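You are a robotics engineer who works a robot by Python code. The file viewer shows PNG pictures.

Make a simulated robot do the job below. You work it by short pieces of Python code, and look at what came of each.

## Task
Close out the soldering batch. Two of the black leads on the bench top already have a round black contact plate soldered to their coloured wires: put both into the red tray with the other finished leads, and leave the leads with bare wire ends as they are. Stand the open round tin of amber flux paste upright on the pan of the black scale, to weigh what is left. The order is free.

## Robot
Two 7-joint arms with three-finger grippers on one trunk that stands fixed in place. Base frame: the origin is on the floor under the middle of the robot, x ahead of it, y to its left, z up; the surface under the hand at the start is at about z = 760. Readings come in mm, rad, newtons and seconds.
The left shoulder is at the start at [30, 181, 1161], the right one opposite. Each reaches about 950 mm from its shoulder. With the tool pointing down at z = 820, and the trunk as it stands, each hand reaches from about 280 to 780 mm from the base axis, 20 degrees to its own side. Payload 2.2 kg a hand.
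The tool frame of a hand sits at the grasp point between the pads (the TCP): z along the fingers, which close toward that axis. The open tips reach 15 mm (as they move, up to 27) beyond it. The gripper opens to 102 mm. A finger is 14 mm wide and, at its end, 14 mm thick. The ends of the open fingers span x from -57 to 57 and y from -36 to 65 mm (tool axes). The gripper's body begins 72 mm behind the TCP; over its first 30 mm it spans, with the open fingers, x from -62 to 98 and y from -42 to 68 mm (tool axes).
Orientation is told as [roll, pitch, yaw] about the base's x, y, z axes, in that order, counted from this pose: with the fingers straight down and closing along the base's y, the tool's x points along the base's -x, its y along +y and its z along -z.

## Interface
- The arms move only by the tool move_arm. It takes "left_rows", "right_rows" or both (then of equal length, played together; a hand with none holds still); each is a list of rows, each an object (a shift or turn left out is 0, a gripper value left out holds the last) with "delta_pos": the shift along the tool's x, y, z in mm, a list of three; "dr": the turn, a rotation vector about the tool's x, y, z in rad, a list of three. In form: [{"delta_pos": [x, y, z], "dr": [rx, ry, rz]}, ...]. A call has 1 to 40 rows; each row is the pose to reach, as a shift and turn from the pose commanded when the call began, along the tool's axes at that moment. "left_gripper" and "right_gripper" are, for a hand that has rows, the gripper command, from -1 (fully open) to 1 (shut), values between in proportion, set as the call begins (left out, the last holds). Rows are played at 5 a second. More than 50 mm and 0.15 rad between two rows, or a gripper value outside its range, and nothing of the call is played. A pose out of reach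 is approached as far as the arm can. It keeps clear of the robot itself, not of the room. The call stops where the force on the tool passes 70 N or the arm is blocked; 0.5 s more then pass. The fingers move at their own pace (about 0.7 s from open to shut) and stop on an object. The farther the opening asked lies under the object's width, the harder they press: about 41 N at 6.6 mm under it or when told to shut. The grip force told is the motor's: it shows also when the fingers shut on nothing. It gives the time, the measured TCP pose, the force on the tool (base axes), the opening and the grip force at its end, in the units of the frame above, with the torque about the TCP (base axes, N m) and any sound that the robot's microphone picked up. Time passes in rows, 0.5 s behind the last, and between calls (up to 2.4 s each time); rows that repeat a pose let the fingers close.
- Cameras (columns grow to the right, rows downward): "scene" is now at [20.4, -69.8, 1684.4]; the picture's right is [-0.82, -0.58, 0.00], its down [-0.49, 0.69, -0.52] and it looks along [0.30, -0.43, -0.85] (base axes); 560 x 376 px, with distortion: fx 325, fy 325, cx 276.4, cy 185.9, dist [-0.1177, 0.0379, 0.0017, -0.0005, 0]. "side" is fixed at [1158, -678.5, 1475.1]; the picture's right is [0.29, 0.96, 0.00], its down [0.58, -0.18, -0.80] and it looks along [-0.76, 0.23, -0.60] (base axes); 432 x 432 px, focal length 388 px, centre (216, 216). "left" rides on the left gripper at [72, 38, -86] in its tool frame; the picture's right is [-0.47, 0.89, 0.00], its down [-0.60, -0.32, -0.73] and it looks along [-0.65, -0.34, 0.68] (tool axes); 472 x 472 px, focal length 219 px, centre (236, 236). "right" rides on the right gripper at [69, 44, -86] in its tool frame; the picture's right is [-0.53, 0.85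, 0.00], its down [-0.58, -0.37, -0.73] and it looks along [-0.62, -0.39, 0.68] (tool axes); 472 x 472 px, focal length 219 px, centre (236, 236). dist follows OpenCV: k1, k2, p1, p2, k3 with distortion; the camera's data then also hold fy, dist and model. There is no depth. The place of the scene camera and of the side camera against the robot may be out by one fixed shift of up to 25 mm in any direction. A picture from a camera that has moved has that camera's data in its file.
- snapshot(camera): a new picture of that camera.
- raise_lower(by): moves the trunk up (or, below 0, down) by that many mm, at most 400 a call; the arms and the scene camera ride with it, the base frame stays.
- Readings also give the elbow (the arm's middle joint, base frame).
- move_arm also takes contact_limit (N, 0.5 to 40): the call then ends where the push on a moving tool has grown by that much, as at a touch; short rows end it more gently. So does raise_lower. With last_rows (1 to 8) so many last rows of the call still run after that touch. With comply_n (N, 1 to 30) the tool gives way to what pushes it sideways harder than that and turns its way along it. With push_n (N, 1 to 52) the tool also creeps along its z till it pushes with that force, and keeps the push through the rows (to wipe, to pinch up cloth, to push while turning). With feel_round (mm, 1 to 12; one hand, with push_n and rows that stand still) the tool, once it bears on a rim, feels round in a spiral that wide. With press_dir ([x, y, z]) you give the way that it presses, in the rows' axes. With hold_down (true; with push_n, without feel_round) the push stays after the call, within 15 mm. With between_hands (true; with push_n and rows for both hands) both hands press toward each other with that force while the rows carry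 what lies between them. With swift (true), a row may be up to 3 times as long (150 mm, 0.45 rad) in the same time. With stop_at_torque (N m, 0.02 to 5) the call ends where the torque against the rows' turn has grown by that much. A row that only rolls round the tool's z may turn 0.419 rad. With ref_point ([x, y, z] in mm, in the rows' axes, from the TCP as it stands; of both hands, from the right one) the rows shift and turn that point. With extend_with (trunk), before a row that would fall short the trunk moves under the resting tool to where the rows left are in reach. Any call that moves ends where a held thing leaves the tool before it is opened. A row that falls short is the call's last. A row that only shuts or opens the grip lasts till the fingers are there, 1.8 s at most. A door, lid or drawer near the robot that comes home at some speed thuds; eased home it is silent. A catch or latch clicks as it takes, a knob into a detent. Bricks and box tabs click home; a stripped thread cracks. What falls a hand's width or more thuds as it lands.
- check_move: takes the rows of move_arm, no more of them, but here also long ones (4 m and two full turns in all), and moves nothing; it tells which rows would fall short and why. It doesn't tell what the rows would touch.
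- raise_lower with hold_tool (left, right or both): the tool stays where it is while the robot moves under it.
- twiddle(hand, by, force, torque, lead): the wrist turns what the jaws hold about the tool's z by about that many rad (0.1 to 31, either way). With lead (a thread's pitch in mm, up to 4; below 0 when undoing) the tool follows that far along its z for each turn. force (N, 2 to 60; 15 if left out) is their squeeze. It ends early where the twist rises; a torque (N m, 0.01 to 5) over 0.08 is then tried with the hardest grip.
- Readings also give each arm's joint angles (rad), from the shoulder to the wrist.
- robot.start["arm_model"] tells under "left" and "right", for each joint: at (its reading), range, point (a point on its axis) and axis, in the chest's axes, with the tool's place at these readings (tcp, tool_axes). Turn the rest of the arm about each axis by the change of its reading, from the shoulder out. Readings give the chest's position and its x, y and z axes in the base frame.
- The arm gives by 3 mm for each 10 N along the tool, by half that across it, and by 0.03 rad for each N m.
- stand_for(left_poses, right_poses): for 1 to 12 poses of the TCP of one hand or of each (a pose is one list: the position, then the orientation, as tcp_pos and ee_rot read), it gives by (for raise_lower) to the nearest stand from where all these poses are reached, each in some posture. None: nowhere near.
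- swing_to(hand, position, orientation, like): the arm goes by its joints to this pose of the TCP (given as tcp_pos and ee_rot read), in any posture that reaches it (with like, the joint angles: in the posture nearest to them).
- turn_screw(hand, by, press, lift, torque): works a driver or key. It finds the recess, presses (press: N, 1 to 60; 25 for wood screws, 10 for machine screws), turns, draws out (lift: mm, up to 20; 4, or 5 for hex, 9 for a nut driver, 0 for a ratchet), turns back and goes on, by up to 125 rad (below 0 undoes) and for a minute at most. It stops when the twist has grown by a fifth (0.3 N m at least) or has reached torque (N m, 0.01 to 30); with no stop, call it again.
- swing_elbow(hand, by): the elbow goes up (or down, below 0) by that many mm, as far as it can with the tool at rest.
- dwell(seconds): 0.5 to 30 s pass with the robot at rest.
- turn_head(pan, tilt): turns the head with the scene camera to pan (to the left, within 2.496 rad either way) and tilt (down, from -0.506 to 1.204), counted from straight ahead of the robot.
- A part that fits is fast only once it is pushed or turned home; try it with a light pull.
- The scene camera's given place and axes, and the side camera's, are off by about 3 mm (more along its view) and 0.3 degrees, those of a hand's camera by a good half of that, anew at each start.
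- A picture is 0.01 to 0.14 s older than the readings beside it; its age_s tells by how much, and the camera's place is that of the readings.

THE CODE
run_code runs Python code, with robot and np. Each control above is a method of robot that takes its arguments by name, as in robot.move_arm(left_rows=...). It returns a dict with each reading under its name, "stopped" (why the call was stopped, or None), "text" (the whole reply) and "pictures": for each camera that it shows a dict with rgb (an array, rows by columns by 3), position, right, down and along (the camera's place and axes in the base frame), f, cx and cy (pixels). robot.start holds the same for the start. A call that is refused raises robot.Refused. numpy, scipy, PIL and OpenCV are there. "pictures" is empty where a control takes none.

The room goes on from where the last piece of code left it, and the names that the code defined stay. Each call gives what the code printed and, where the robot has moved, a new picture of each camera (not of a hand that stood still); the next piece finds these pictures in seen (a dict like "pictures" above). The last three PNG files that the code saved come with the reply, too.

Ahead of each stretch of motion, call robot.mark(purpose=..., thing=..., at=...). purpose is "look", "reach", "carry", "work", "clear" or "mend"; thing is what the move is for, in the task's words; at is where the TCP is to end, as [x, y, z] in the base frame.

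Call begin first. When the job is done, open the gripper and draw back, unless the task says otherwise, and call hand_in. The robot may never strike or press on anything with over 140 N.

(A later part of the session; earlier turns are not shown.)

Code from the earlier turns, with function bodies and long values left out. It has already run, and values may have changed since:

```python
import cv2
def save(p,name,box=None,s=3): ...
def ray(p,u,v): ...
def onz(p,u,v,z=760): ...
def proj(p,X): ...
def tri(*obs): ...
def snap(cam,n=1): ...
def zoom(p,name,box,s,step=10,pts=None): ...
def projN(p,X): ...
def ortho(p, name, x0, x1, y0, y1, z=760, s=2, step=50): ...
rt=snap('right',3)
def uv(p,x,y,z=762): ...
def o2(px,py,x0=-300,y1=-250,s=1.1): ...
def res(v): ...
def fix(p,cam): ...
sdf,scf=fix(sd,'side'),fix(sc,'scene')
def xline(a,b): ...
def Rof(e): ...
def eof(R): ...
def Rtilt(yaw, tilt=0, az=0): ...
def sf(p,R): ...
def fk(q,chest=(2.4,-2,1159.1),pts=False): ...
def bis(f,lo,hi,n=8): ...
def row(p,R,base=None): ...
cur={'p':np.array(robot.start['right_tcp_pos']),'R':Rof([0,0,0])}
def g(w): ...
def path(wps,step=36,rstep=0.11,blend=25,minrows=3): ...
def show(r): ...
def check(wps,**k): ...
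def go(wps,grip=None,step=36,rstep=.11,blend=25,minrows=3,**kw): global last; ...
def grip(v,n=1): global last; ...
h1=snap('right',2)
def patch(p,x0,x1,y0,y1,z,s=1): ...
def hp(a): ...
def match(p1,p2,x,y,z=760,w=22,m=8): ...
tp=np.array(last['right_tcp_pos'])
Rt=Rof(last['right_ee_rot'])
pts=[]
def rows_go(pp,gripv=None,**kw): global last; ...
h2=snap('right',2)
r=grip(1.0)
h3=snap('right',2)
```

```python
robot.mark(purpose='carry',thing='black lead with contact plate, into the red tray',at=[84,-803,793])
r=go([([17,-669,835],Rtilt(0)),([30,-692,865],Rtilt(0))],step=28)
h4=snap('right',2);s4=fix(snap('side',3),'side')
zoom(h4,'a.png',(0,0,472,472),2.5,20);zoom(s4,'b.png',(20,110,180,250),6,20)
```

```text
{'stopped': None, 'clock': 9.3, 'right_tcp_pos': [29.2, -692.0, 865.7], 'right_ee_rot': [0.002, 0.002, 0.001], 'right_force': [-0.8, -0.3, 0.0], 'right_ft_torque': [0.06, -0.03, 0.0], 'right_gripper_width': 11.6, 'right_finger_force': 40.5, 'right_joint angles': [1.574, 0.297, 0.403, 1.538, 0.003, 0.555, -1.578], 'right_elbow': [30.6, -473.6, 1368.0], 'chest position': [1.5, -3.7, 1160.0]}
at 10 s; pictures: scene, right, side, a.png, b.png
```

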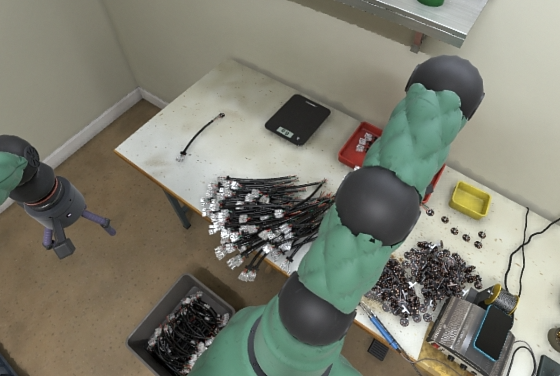

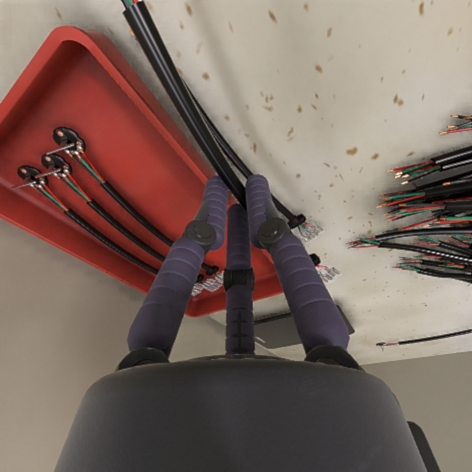

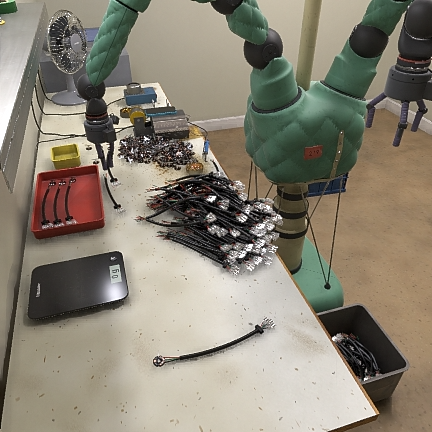

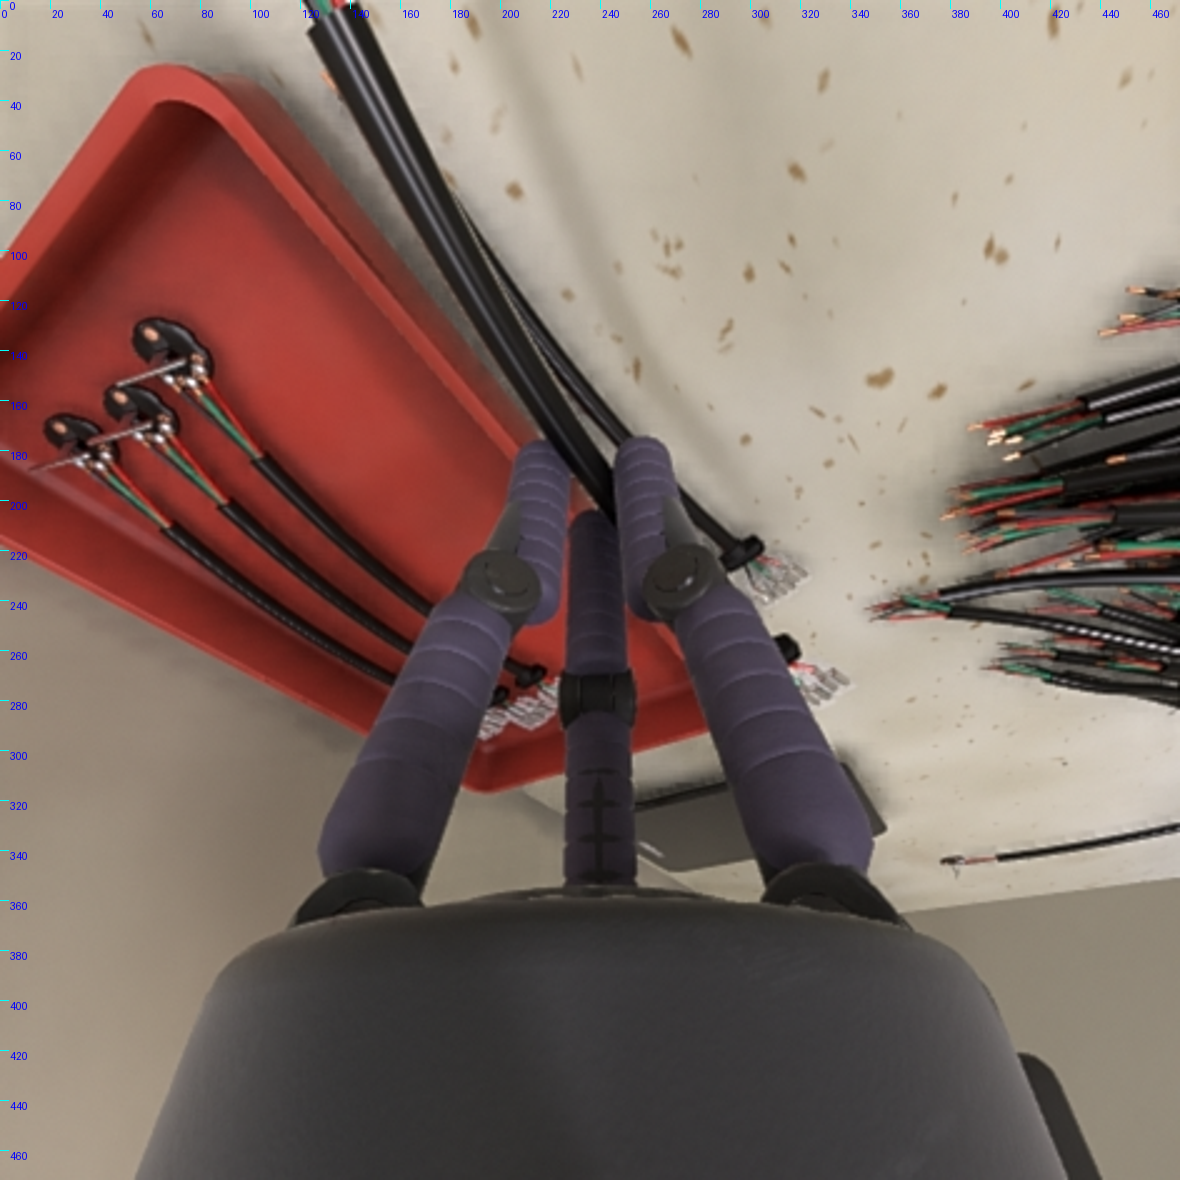

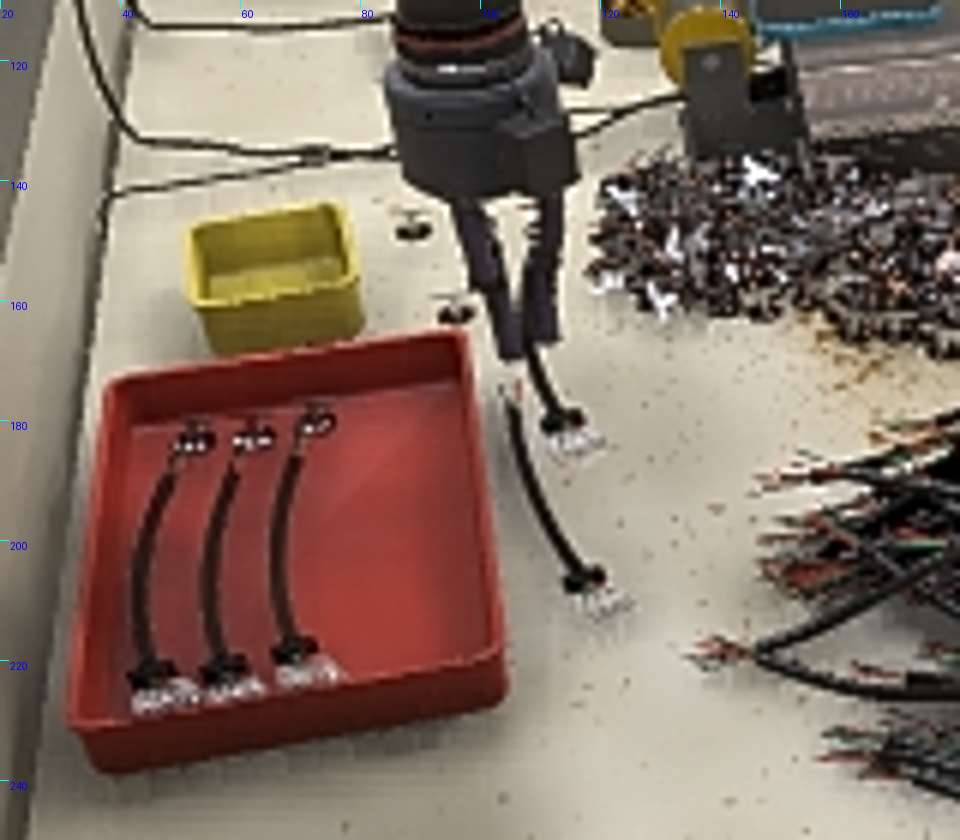

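```python
ortho(h4,'a.png',-100,260,-930,-690,765,3,20)
ortho(h4,'b.png',-100,260,-930,-690,791,3,20)
ortho(rt,'c.png',-100,260,-930,-620,765,3,20)
print('grommet',tri((h4,775/2.5,652/2.5),(s4,20+562/6,110+420/6)),'conn',tri((h4,822/2.5,683/2.5),(s4,20+575/6,110+441/6)))
print('end',onz(h4,340/2.5,20/2.5,843.5))
```

```text
grommet (array([ 119. , -676.9,  839.7]), [2.1, 2.1]) conn (array([ 143.8, -670.5,  841.4]), [4.2, 4.2])
end [ -57.883 -677.167  843.5  ]
at 10 s; pictures: a.png, b.png, c.png
```

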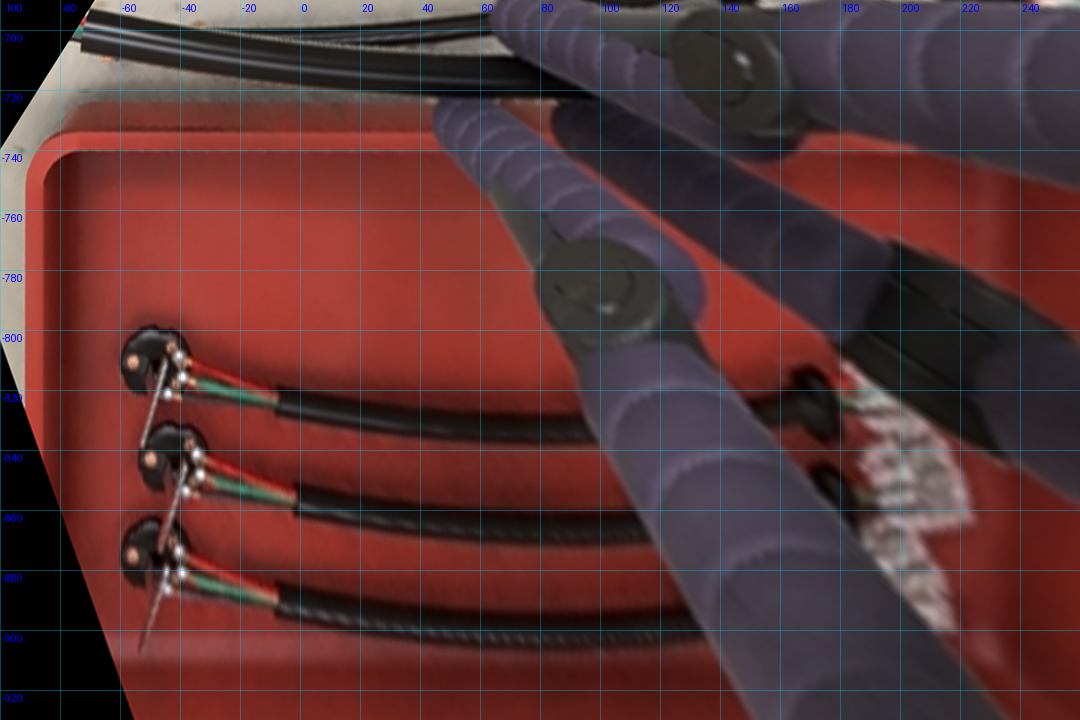

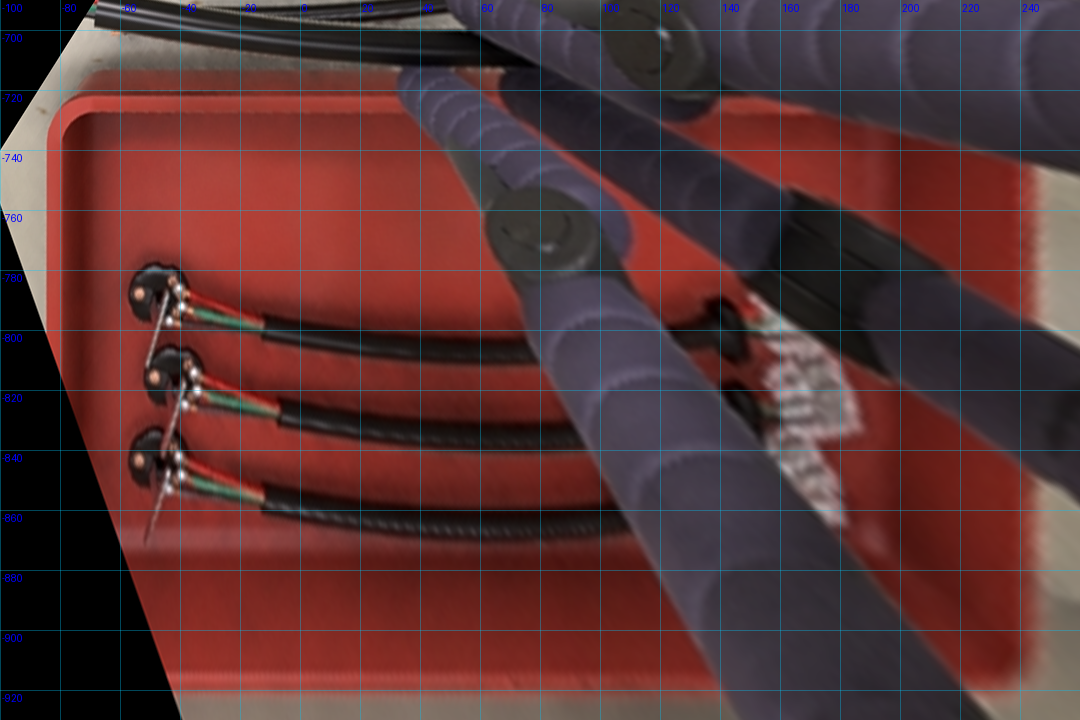

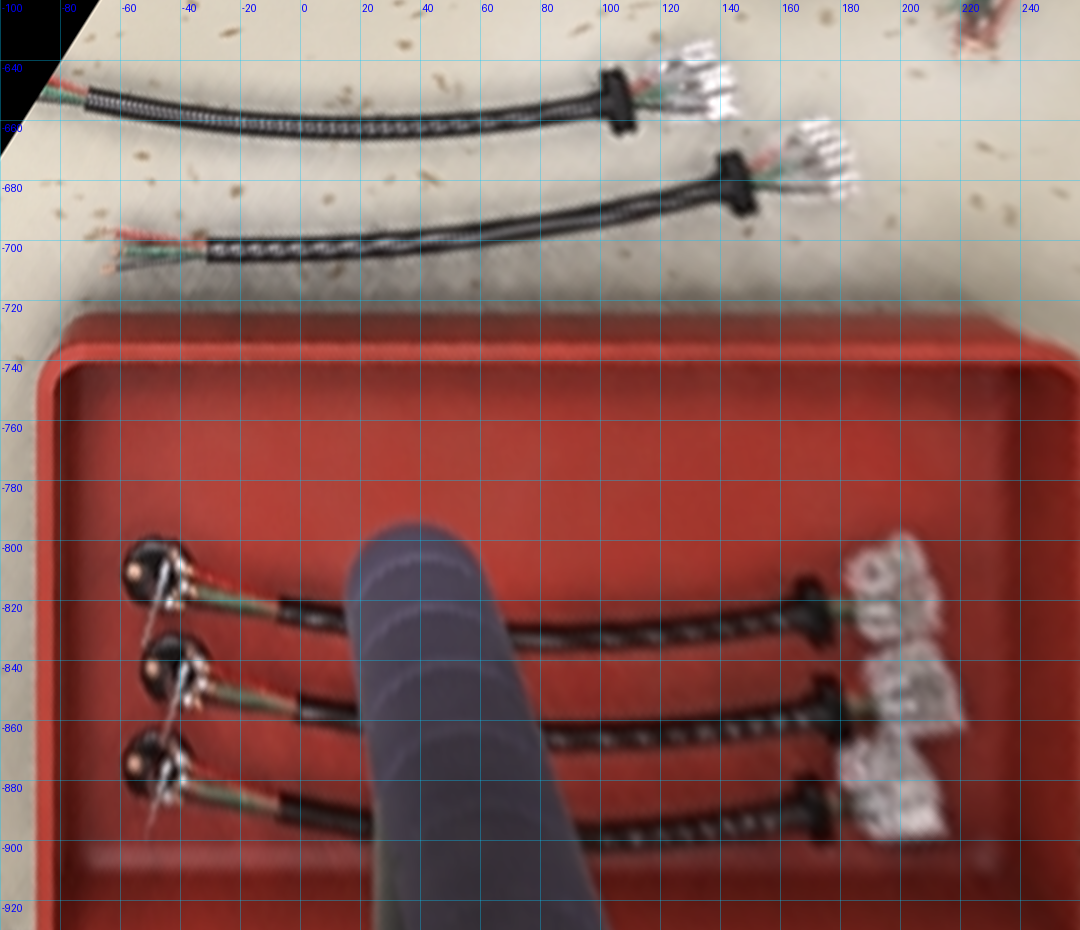

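```python
Rb=Rtilt(-1)
r=go([([83,-803,858],Rb),([83,-803,797],Rb)],step=28)
if not r['stopped']:
    r=rows_go([([83,-803,z],Rb) for z in(794.5,792.5,791,790)],contact_limit=2.5)
h5=snap('right',2);s5=fix(snap('side',3),'side')
zoom(h5,'a.png',(0,0,472,472),2.5,20);zoom(s5,'b.png',(20,110,180,250),6,20)
```

```text
{'stopped': None, 'clock': 12.3, 'right_tcp_pos': [84.1, -803.8, 797.9], 'right_ee_rot': [0.002, -0.002, -0.016], 'right_force': [0.1, -0.5, -0.2], 'right_ft_torque': [-0.03, -0.04, -0.05], 'right_gripper_width': 11.6, 'right_finger_force': 40.6, 'right_joint angles': [1.487, 0.737, 0.25, 1.047, -0.037, 0.756, -1.449], 'right_elbow': [53.7, -536.7, 1254.6], 'chest position': [1.7, -4.2, 1160.0]}
{'stopped': None, 'clock': 13.4, 'right_tcp_pos': [84.2, -805.1, 791.3], 'right_ee_rot': [0.002, -0.002, -0.016], 'right_force': [0.1, -0.3, -0.5], 'right_ft_torque': [0.0, 0.04, 0.0], 'right_gripper_width': 11.6, 'right_finger_force': 40.5, 'right_joint angles': [1.489, 0.75, 0.25, 1.038, -0.037, 0.752, -1.45], 'right_elbow': [54.8, -537.3, 1251.6], 'chest position': [1.7, -4.3, 1160.0]}
at 13 s; pictures: scene, right, side, a.png, b.png
```

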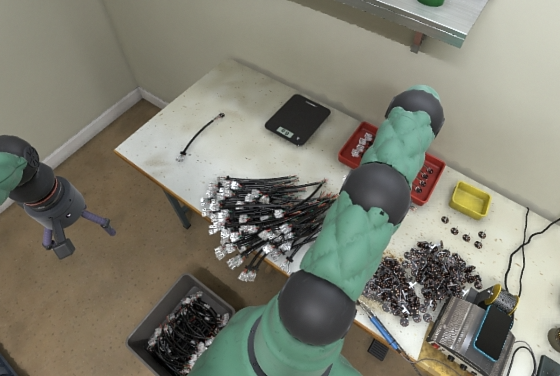

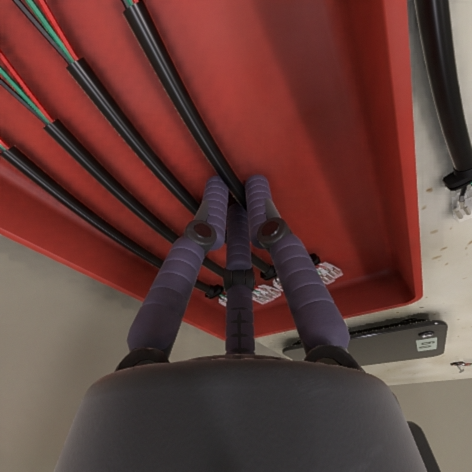

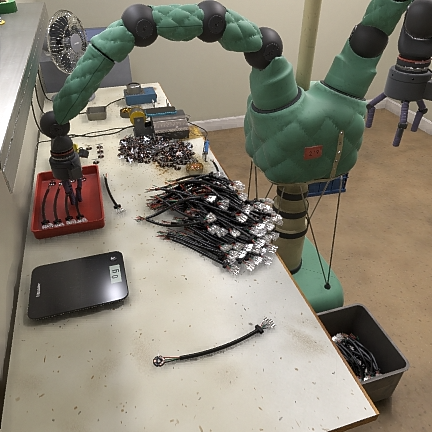

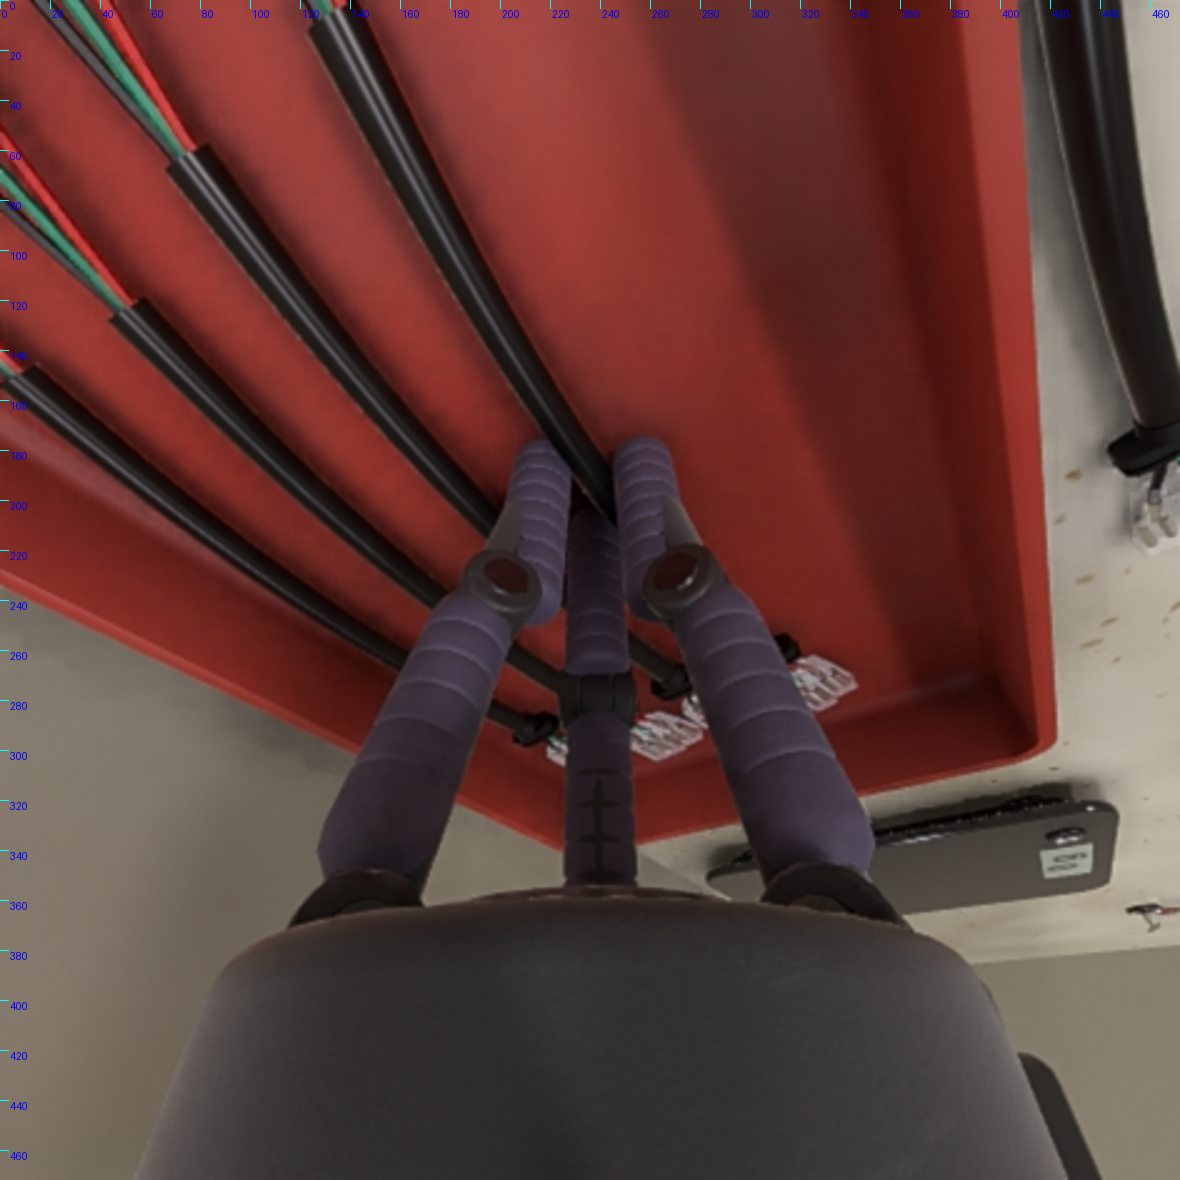

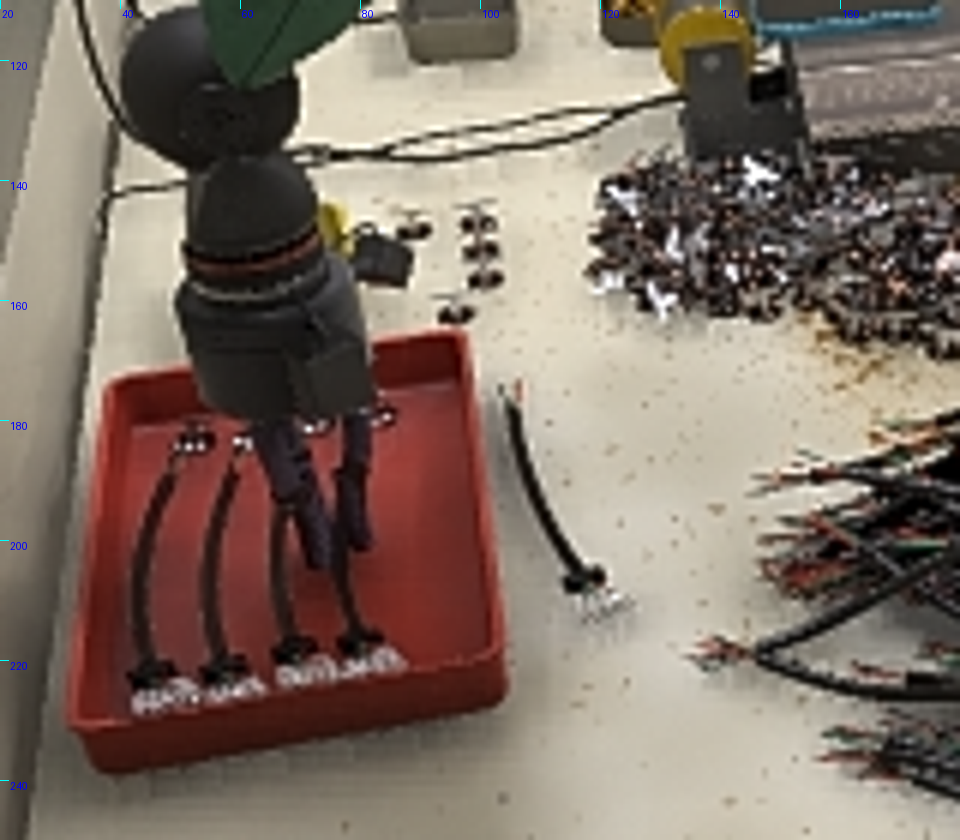

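```python
Rtin=Rtilt(0,8,-30);ptin=np.array([16,-403,790.]);pre=ptin-Rtin[:,2]*80
w=[([80,-790,865],Rb),([20,-480,885],Rtin),(pre,Rtin)]
check(w+[(ptin,Rtin)])
robot.mark(purpose='clear',thing='lead laid in the red tray',at=[81,-797,840])
grip(g(28))
r=go([([81,-797,840],Rb)],step=36,minrows=2)
robot.mark(purpose='reach',thing='open round tin of amber flux paste',at=list(map(float,ptin)))
r=go([([72,-750,870],Rb),([20,-480,880],Rtin),(pre,Rtin)],grip=g(90),step=40)
h6=snap('right',2);s6=fix(snap('side',3),'side');c6=fix(snap('scene',2),'scene')
zoom(h6,'a.png',(0,0,472,472),2.5,20);zoom(s6,'b.png',(20,110,240,250),5,20)
ortho(h6,'c.png',-100,160,-520,-280,780,4,20)
```

```text
every row is in reach
{'stopped': None, 'clock': 14.2, 'right_tcp_pos': [82.8, -803.5, 792.0], 'right_ee_rot': [0.004, 0.0, -0.016], 'right_force': [0.3, 0.8, -1.0], 'right_ft_torque': [0.04, -0.01, -0.01], 'right_gripper_width': 25.5, 'right_finger_force': 0.1, 'right_joint angles': [1.489, 0.749, 0.251, 1.04, -0.038, 0.75, -1.449], 'right_elbow': [54.8, -537.3, 1251.6], 'chest position': [1.7, -4.2, 1160.0]}
{'stopped': None, 'clock': 15.5, 'right_tcp_pos': [82.6, -796.4, 839.1], 'right_ee_rot': [0.002, 0.0, -0.016], 'right_force': [0.5, -0.1, 0.1], 'right_ft_torque': [0.0, -0.01, 0.0], 'right_gripper_width': 25.5, 'right_finger_force': 0.1, 'right_joint angles': [1.489, 0.628, 0.258, 1.126, -0.037, 0.778, -1.45], 'right_elbow': [49.4, -527.7, 1292.4], 'chest position': [1.7, -4.2, 1160.0]}
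{'stopped': None, 'clock': 18.8, 'right_tcp_pos': [7.5, -397.8, 870.9], 'right_ee_rot': [-0.065, -0.121, -0.001], 'right_force': [-0.4, -0.2, -0.1], 'right_ft_torque': [0.02, 0.0, 0.01], 'right_gripper_width': 88.2, 'right_finger_force': 0.1, 'right_joint angles': [1.812, -0.737, 1.251, 2.066, 0.887, 0.281, -2.655], 'right_elbow': [30.4, -279.1, 1427.4], 'chest position': [2.2, -0.7, 1158.8]}
at 19 s; pictures: scene, right, side, a.png, b.png, c.png
```

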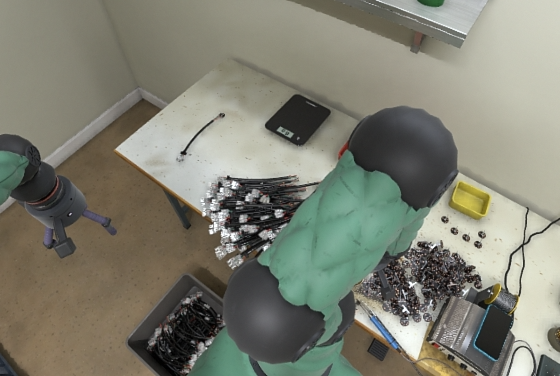

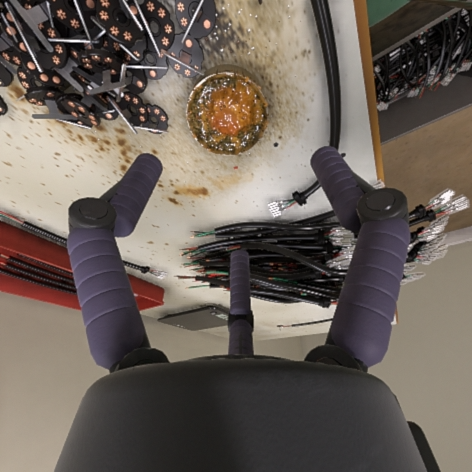

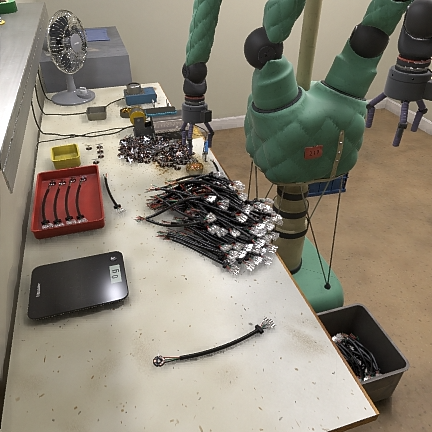

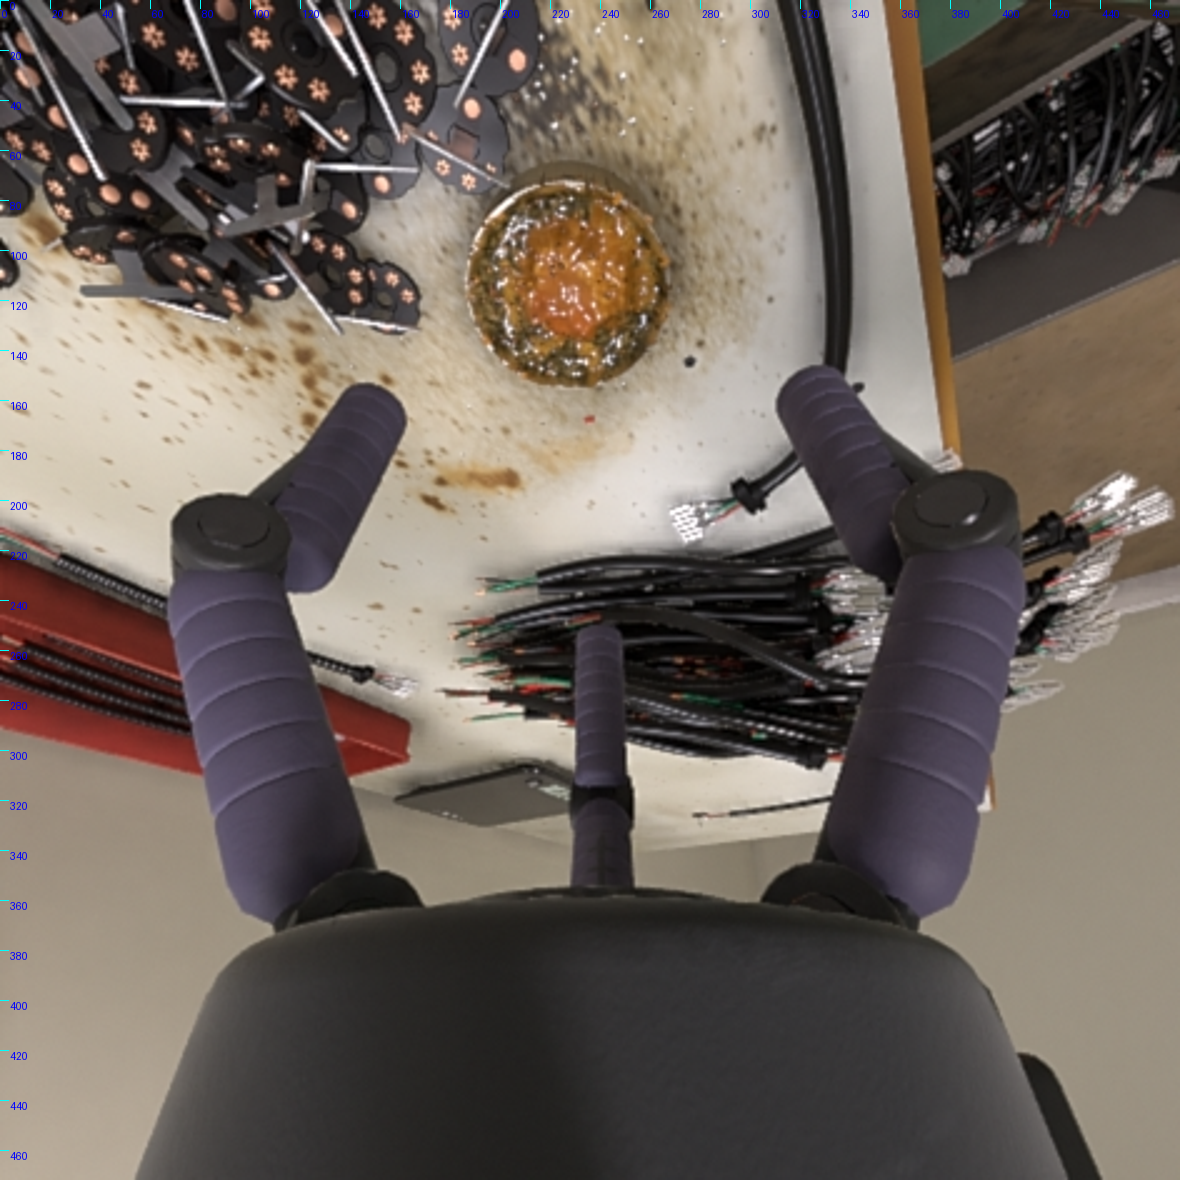

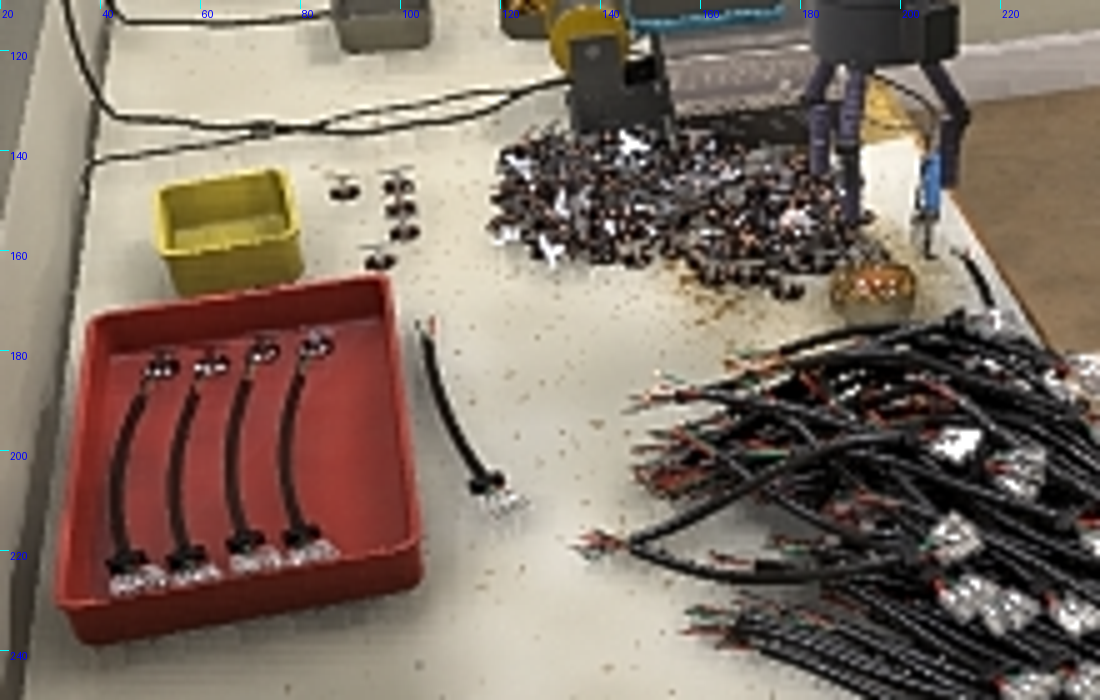

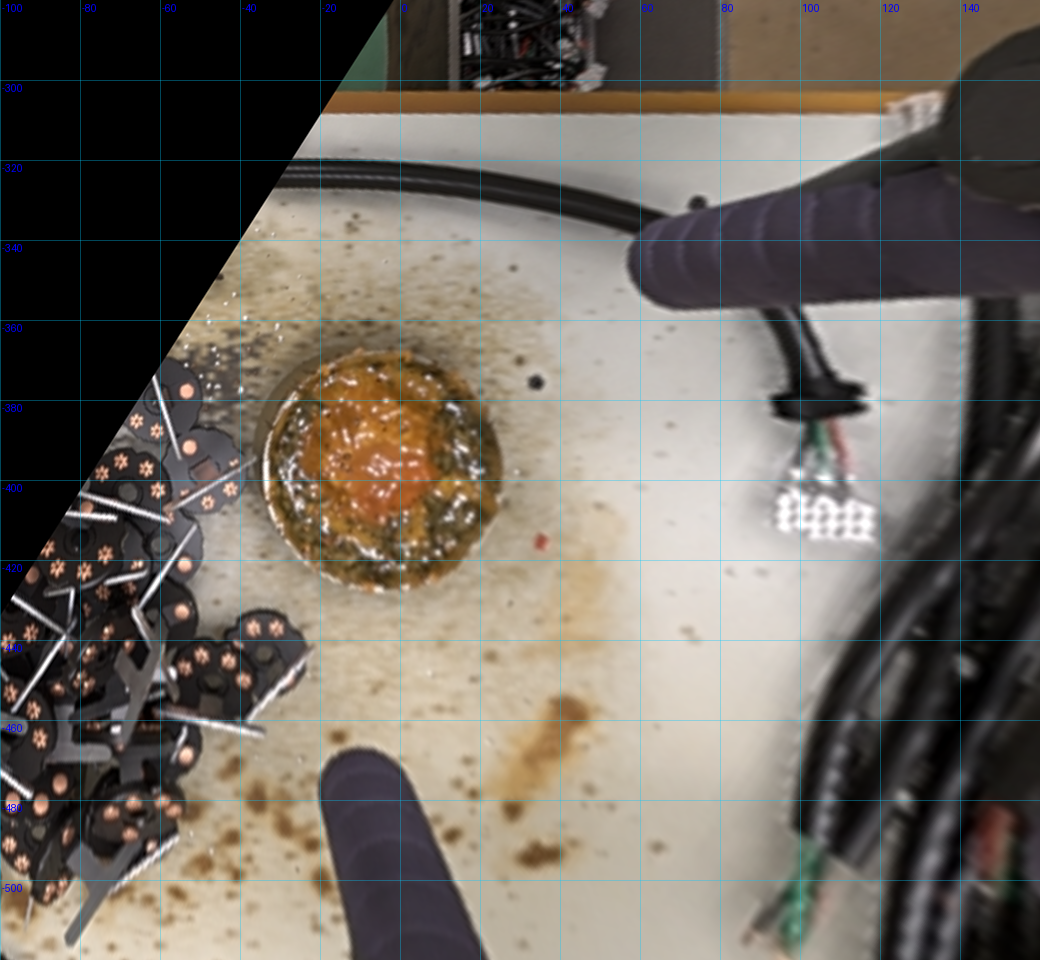

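```python
uvc=proj(h6,[-4.5,-397.5,780])
print(tri((h6,*uvc),(sdf,*proj(sdf,[-20,-395,760]))))
for z in(770,774,778,782):
    c=onz(h6,*uvc,z);R=30*(h6['position'][2]-z)/(h6['position'][2]-780)
    b=onz(h6,570/2.5,161/2.5,759.5)
    print(z,c,R,np.linalg.norm((b-c)[:2]))
z=776;c=onz(h6,*uvc,z);R=30.6
pts=[[c[0]+R*np.cos(a),c[1]+R*np.sin(a),zz] for a in np.arange(0,6.28,.2) for zz in(z,759.5)]
zoom(h6,'a.png',(100,10,310,200),5,20,pts);zoom(s6,'b.png',(165,145,225,185),18,10,pts)
ortho(h6,'c.png',-100,80,-500,-310,765,5,20)
```

```text
(array([  -0.8, -399.8,  771.3]), [0.3, 0.3])
770 [  -0.381 -400.458  770.   ] 31.82704019488429 32.661384903571815
774 [  -2.028 -399.272  774.   ] 31.096224116930575 30.632238209747765
778 [  -3.674 -398.086  778.   ] 30.36540803897686 28.60314865798238
782 [  -5.321 -396.9    782.   ] 29.634591961023144 26.574129337665873
at 19 s; pictures: a.png, b.png, c.png
```

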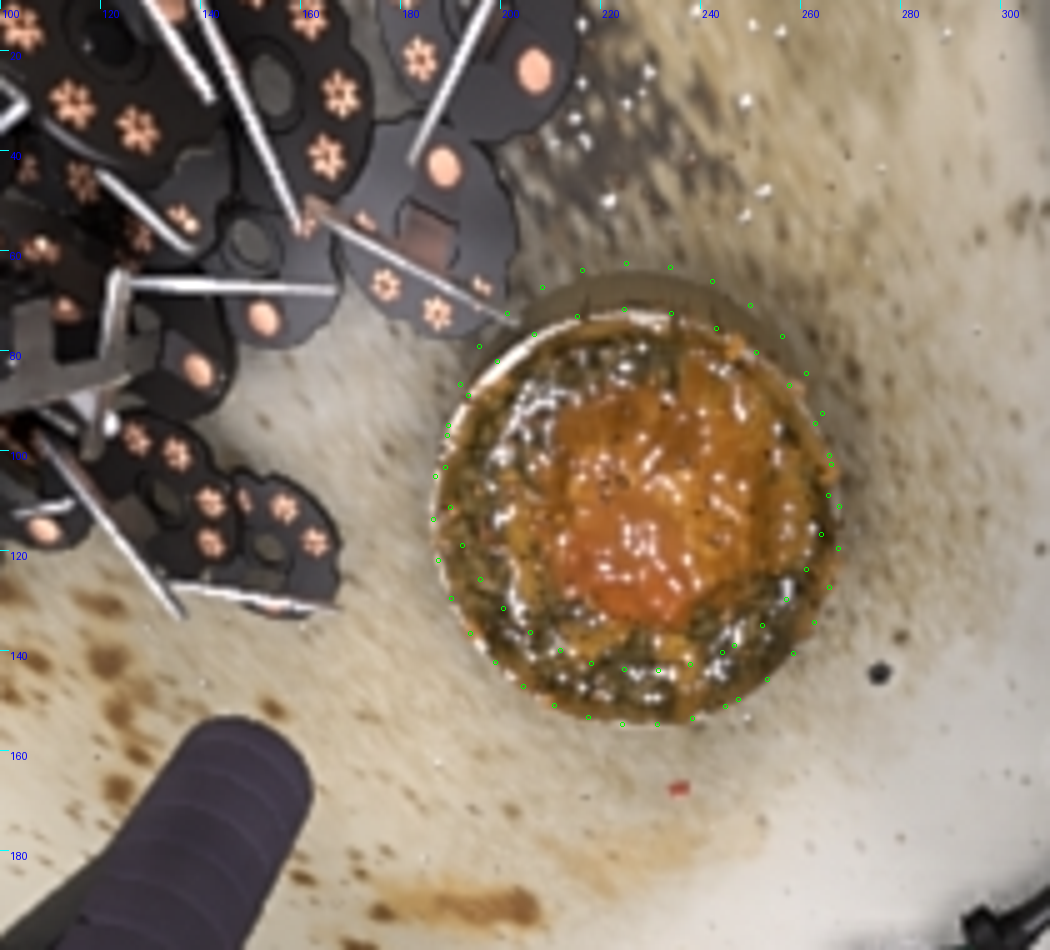

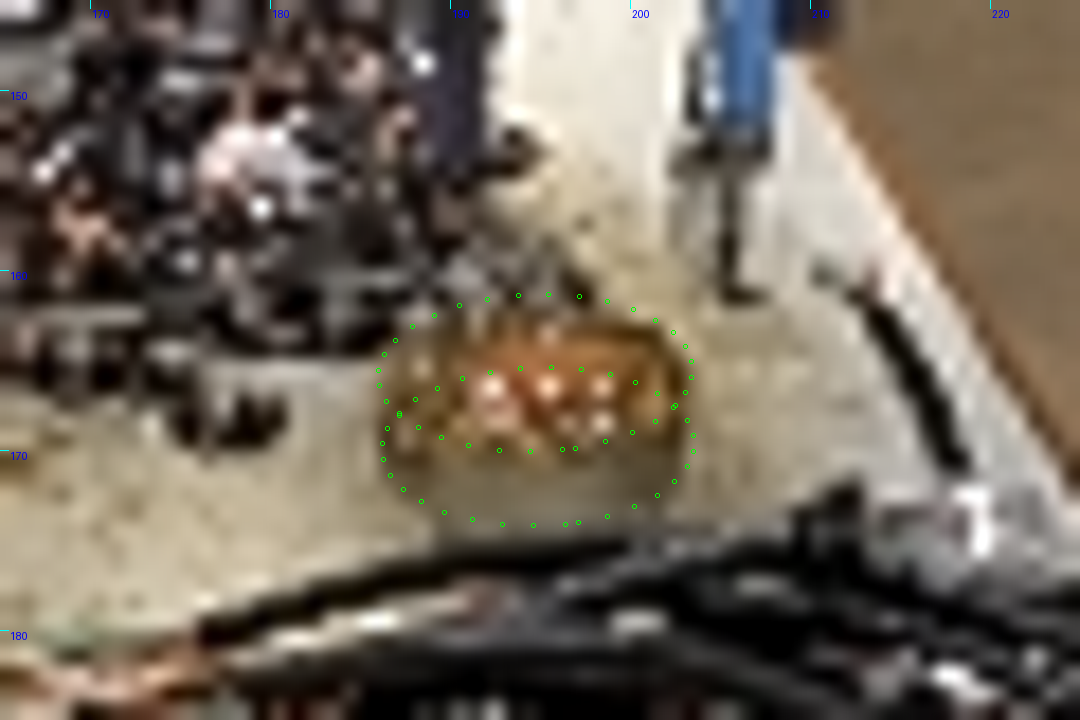

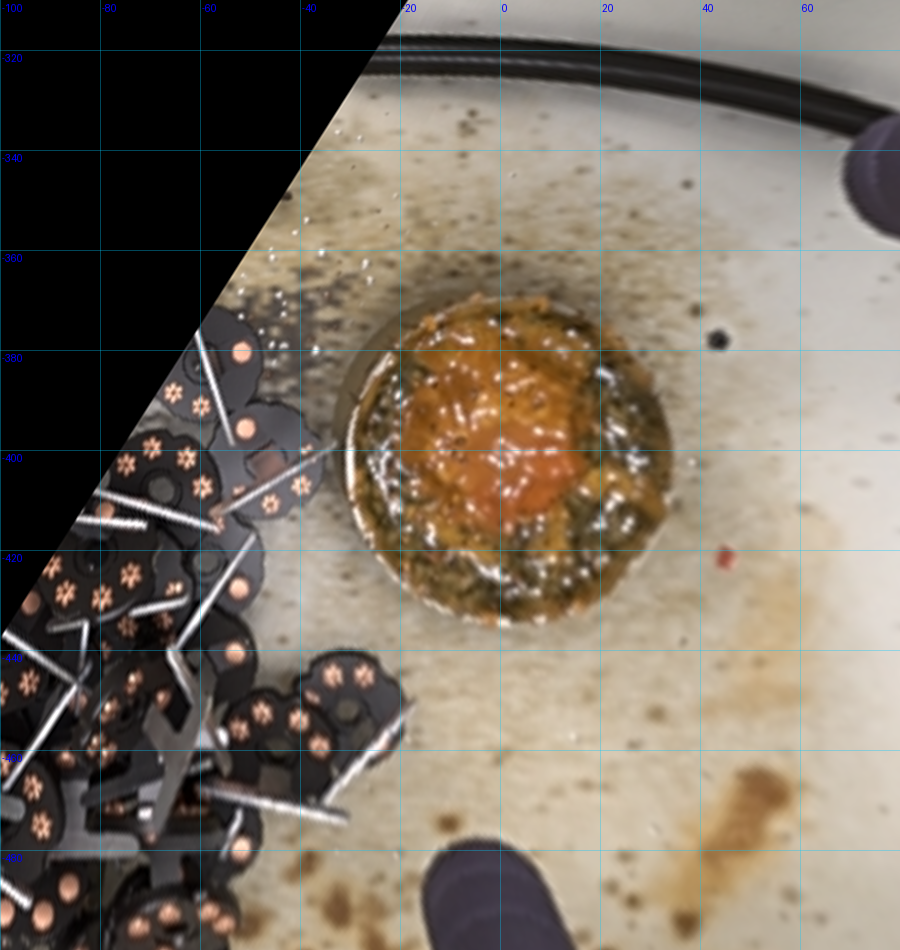

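```python
Rtin=Rtilt(-68,4,-98);ctin=np.array([-1.5,-399.5,768.]);ptin=ctin-Rtin[:,2]*18;pre=ptin-Rtin[:,2]*32
print(ptin,pre)
t=robot.check_move(right_rows=[row(*x) for x in path([(pre,Rtin)],rstep=.135)]+[row(ptin,Rtin)])['text'];print(t)
if t.startswith('every'):
    robot.mark(purpose='reach',thing='open round tin of amber flux paste',at=list(map(float,ptin)))
    r=go([(pre,Rtin)],grip=g(78),rstep=.135)
    h7=snap('right',2)
    def tips(p,R,w,ext):
        out=[]
        for a in(90,-30,210):
            c=(w/2+7)*np.array([np.cos(np.radians(a)),np.sin(np.radians(a)),0])
            for b in range(0,360,30): out.append(p+R@(c+[7*np.cos(np.radians(b)),7*np.sin(np.radians(b)),ext]))
        return out
    pts=[[-1.5+31*np.cos(a),-399.5+31*np.sin(a),zz] for a in np.arange(0,6.28,.2) for zz in(774,759.5)]
    zoom(h7,'a.png',(60,0,420,300),3.5,20,pts+tips(ptin,Rtin,76,22))
    ortho(h7,'c.png',-100,80,-500,-310,774,5,20)
```

```text
[  -1.325 -398.257  785.956] [  -1.015 -396.046  817.878]
every row is in reach
{'stopped': None, 'clock': 21.5, 'right_tcp_pos': [-0.3, -397.0, 818.0], 'right_ee_rot': [-0.037, -0.06, -1.187], 'right_force': [-1.0, 0.1, 0.3], 'right_ft_torque': [0.03, 0.02, -0.02], 'right_gripper_width': 76.1, 'right_finger_force': 0.0, 'right_joint angles': [1.702, -0.613, 1.381, 1.948, 1.443, 0.044, -1.946], 'right_elbow': [22.2, -318.6, 1388.1], 'chest position': [2.2, -0.8, 1158.8]}
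at 21 s; pictures: scene, right, side, a.png, c.png
```

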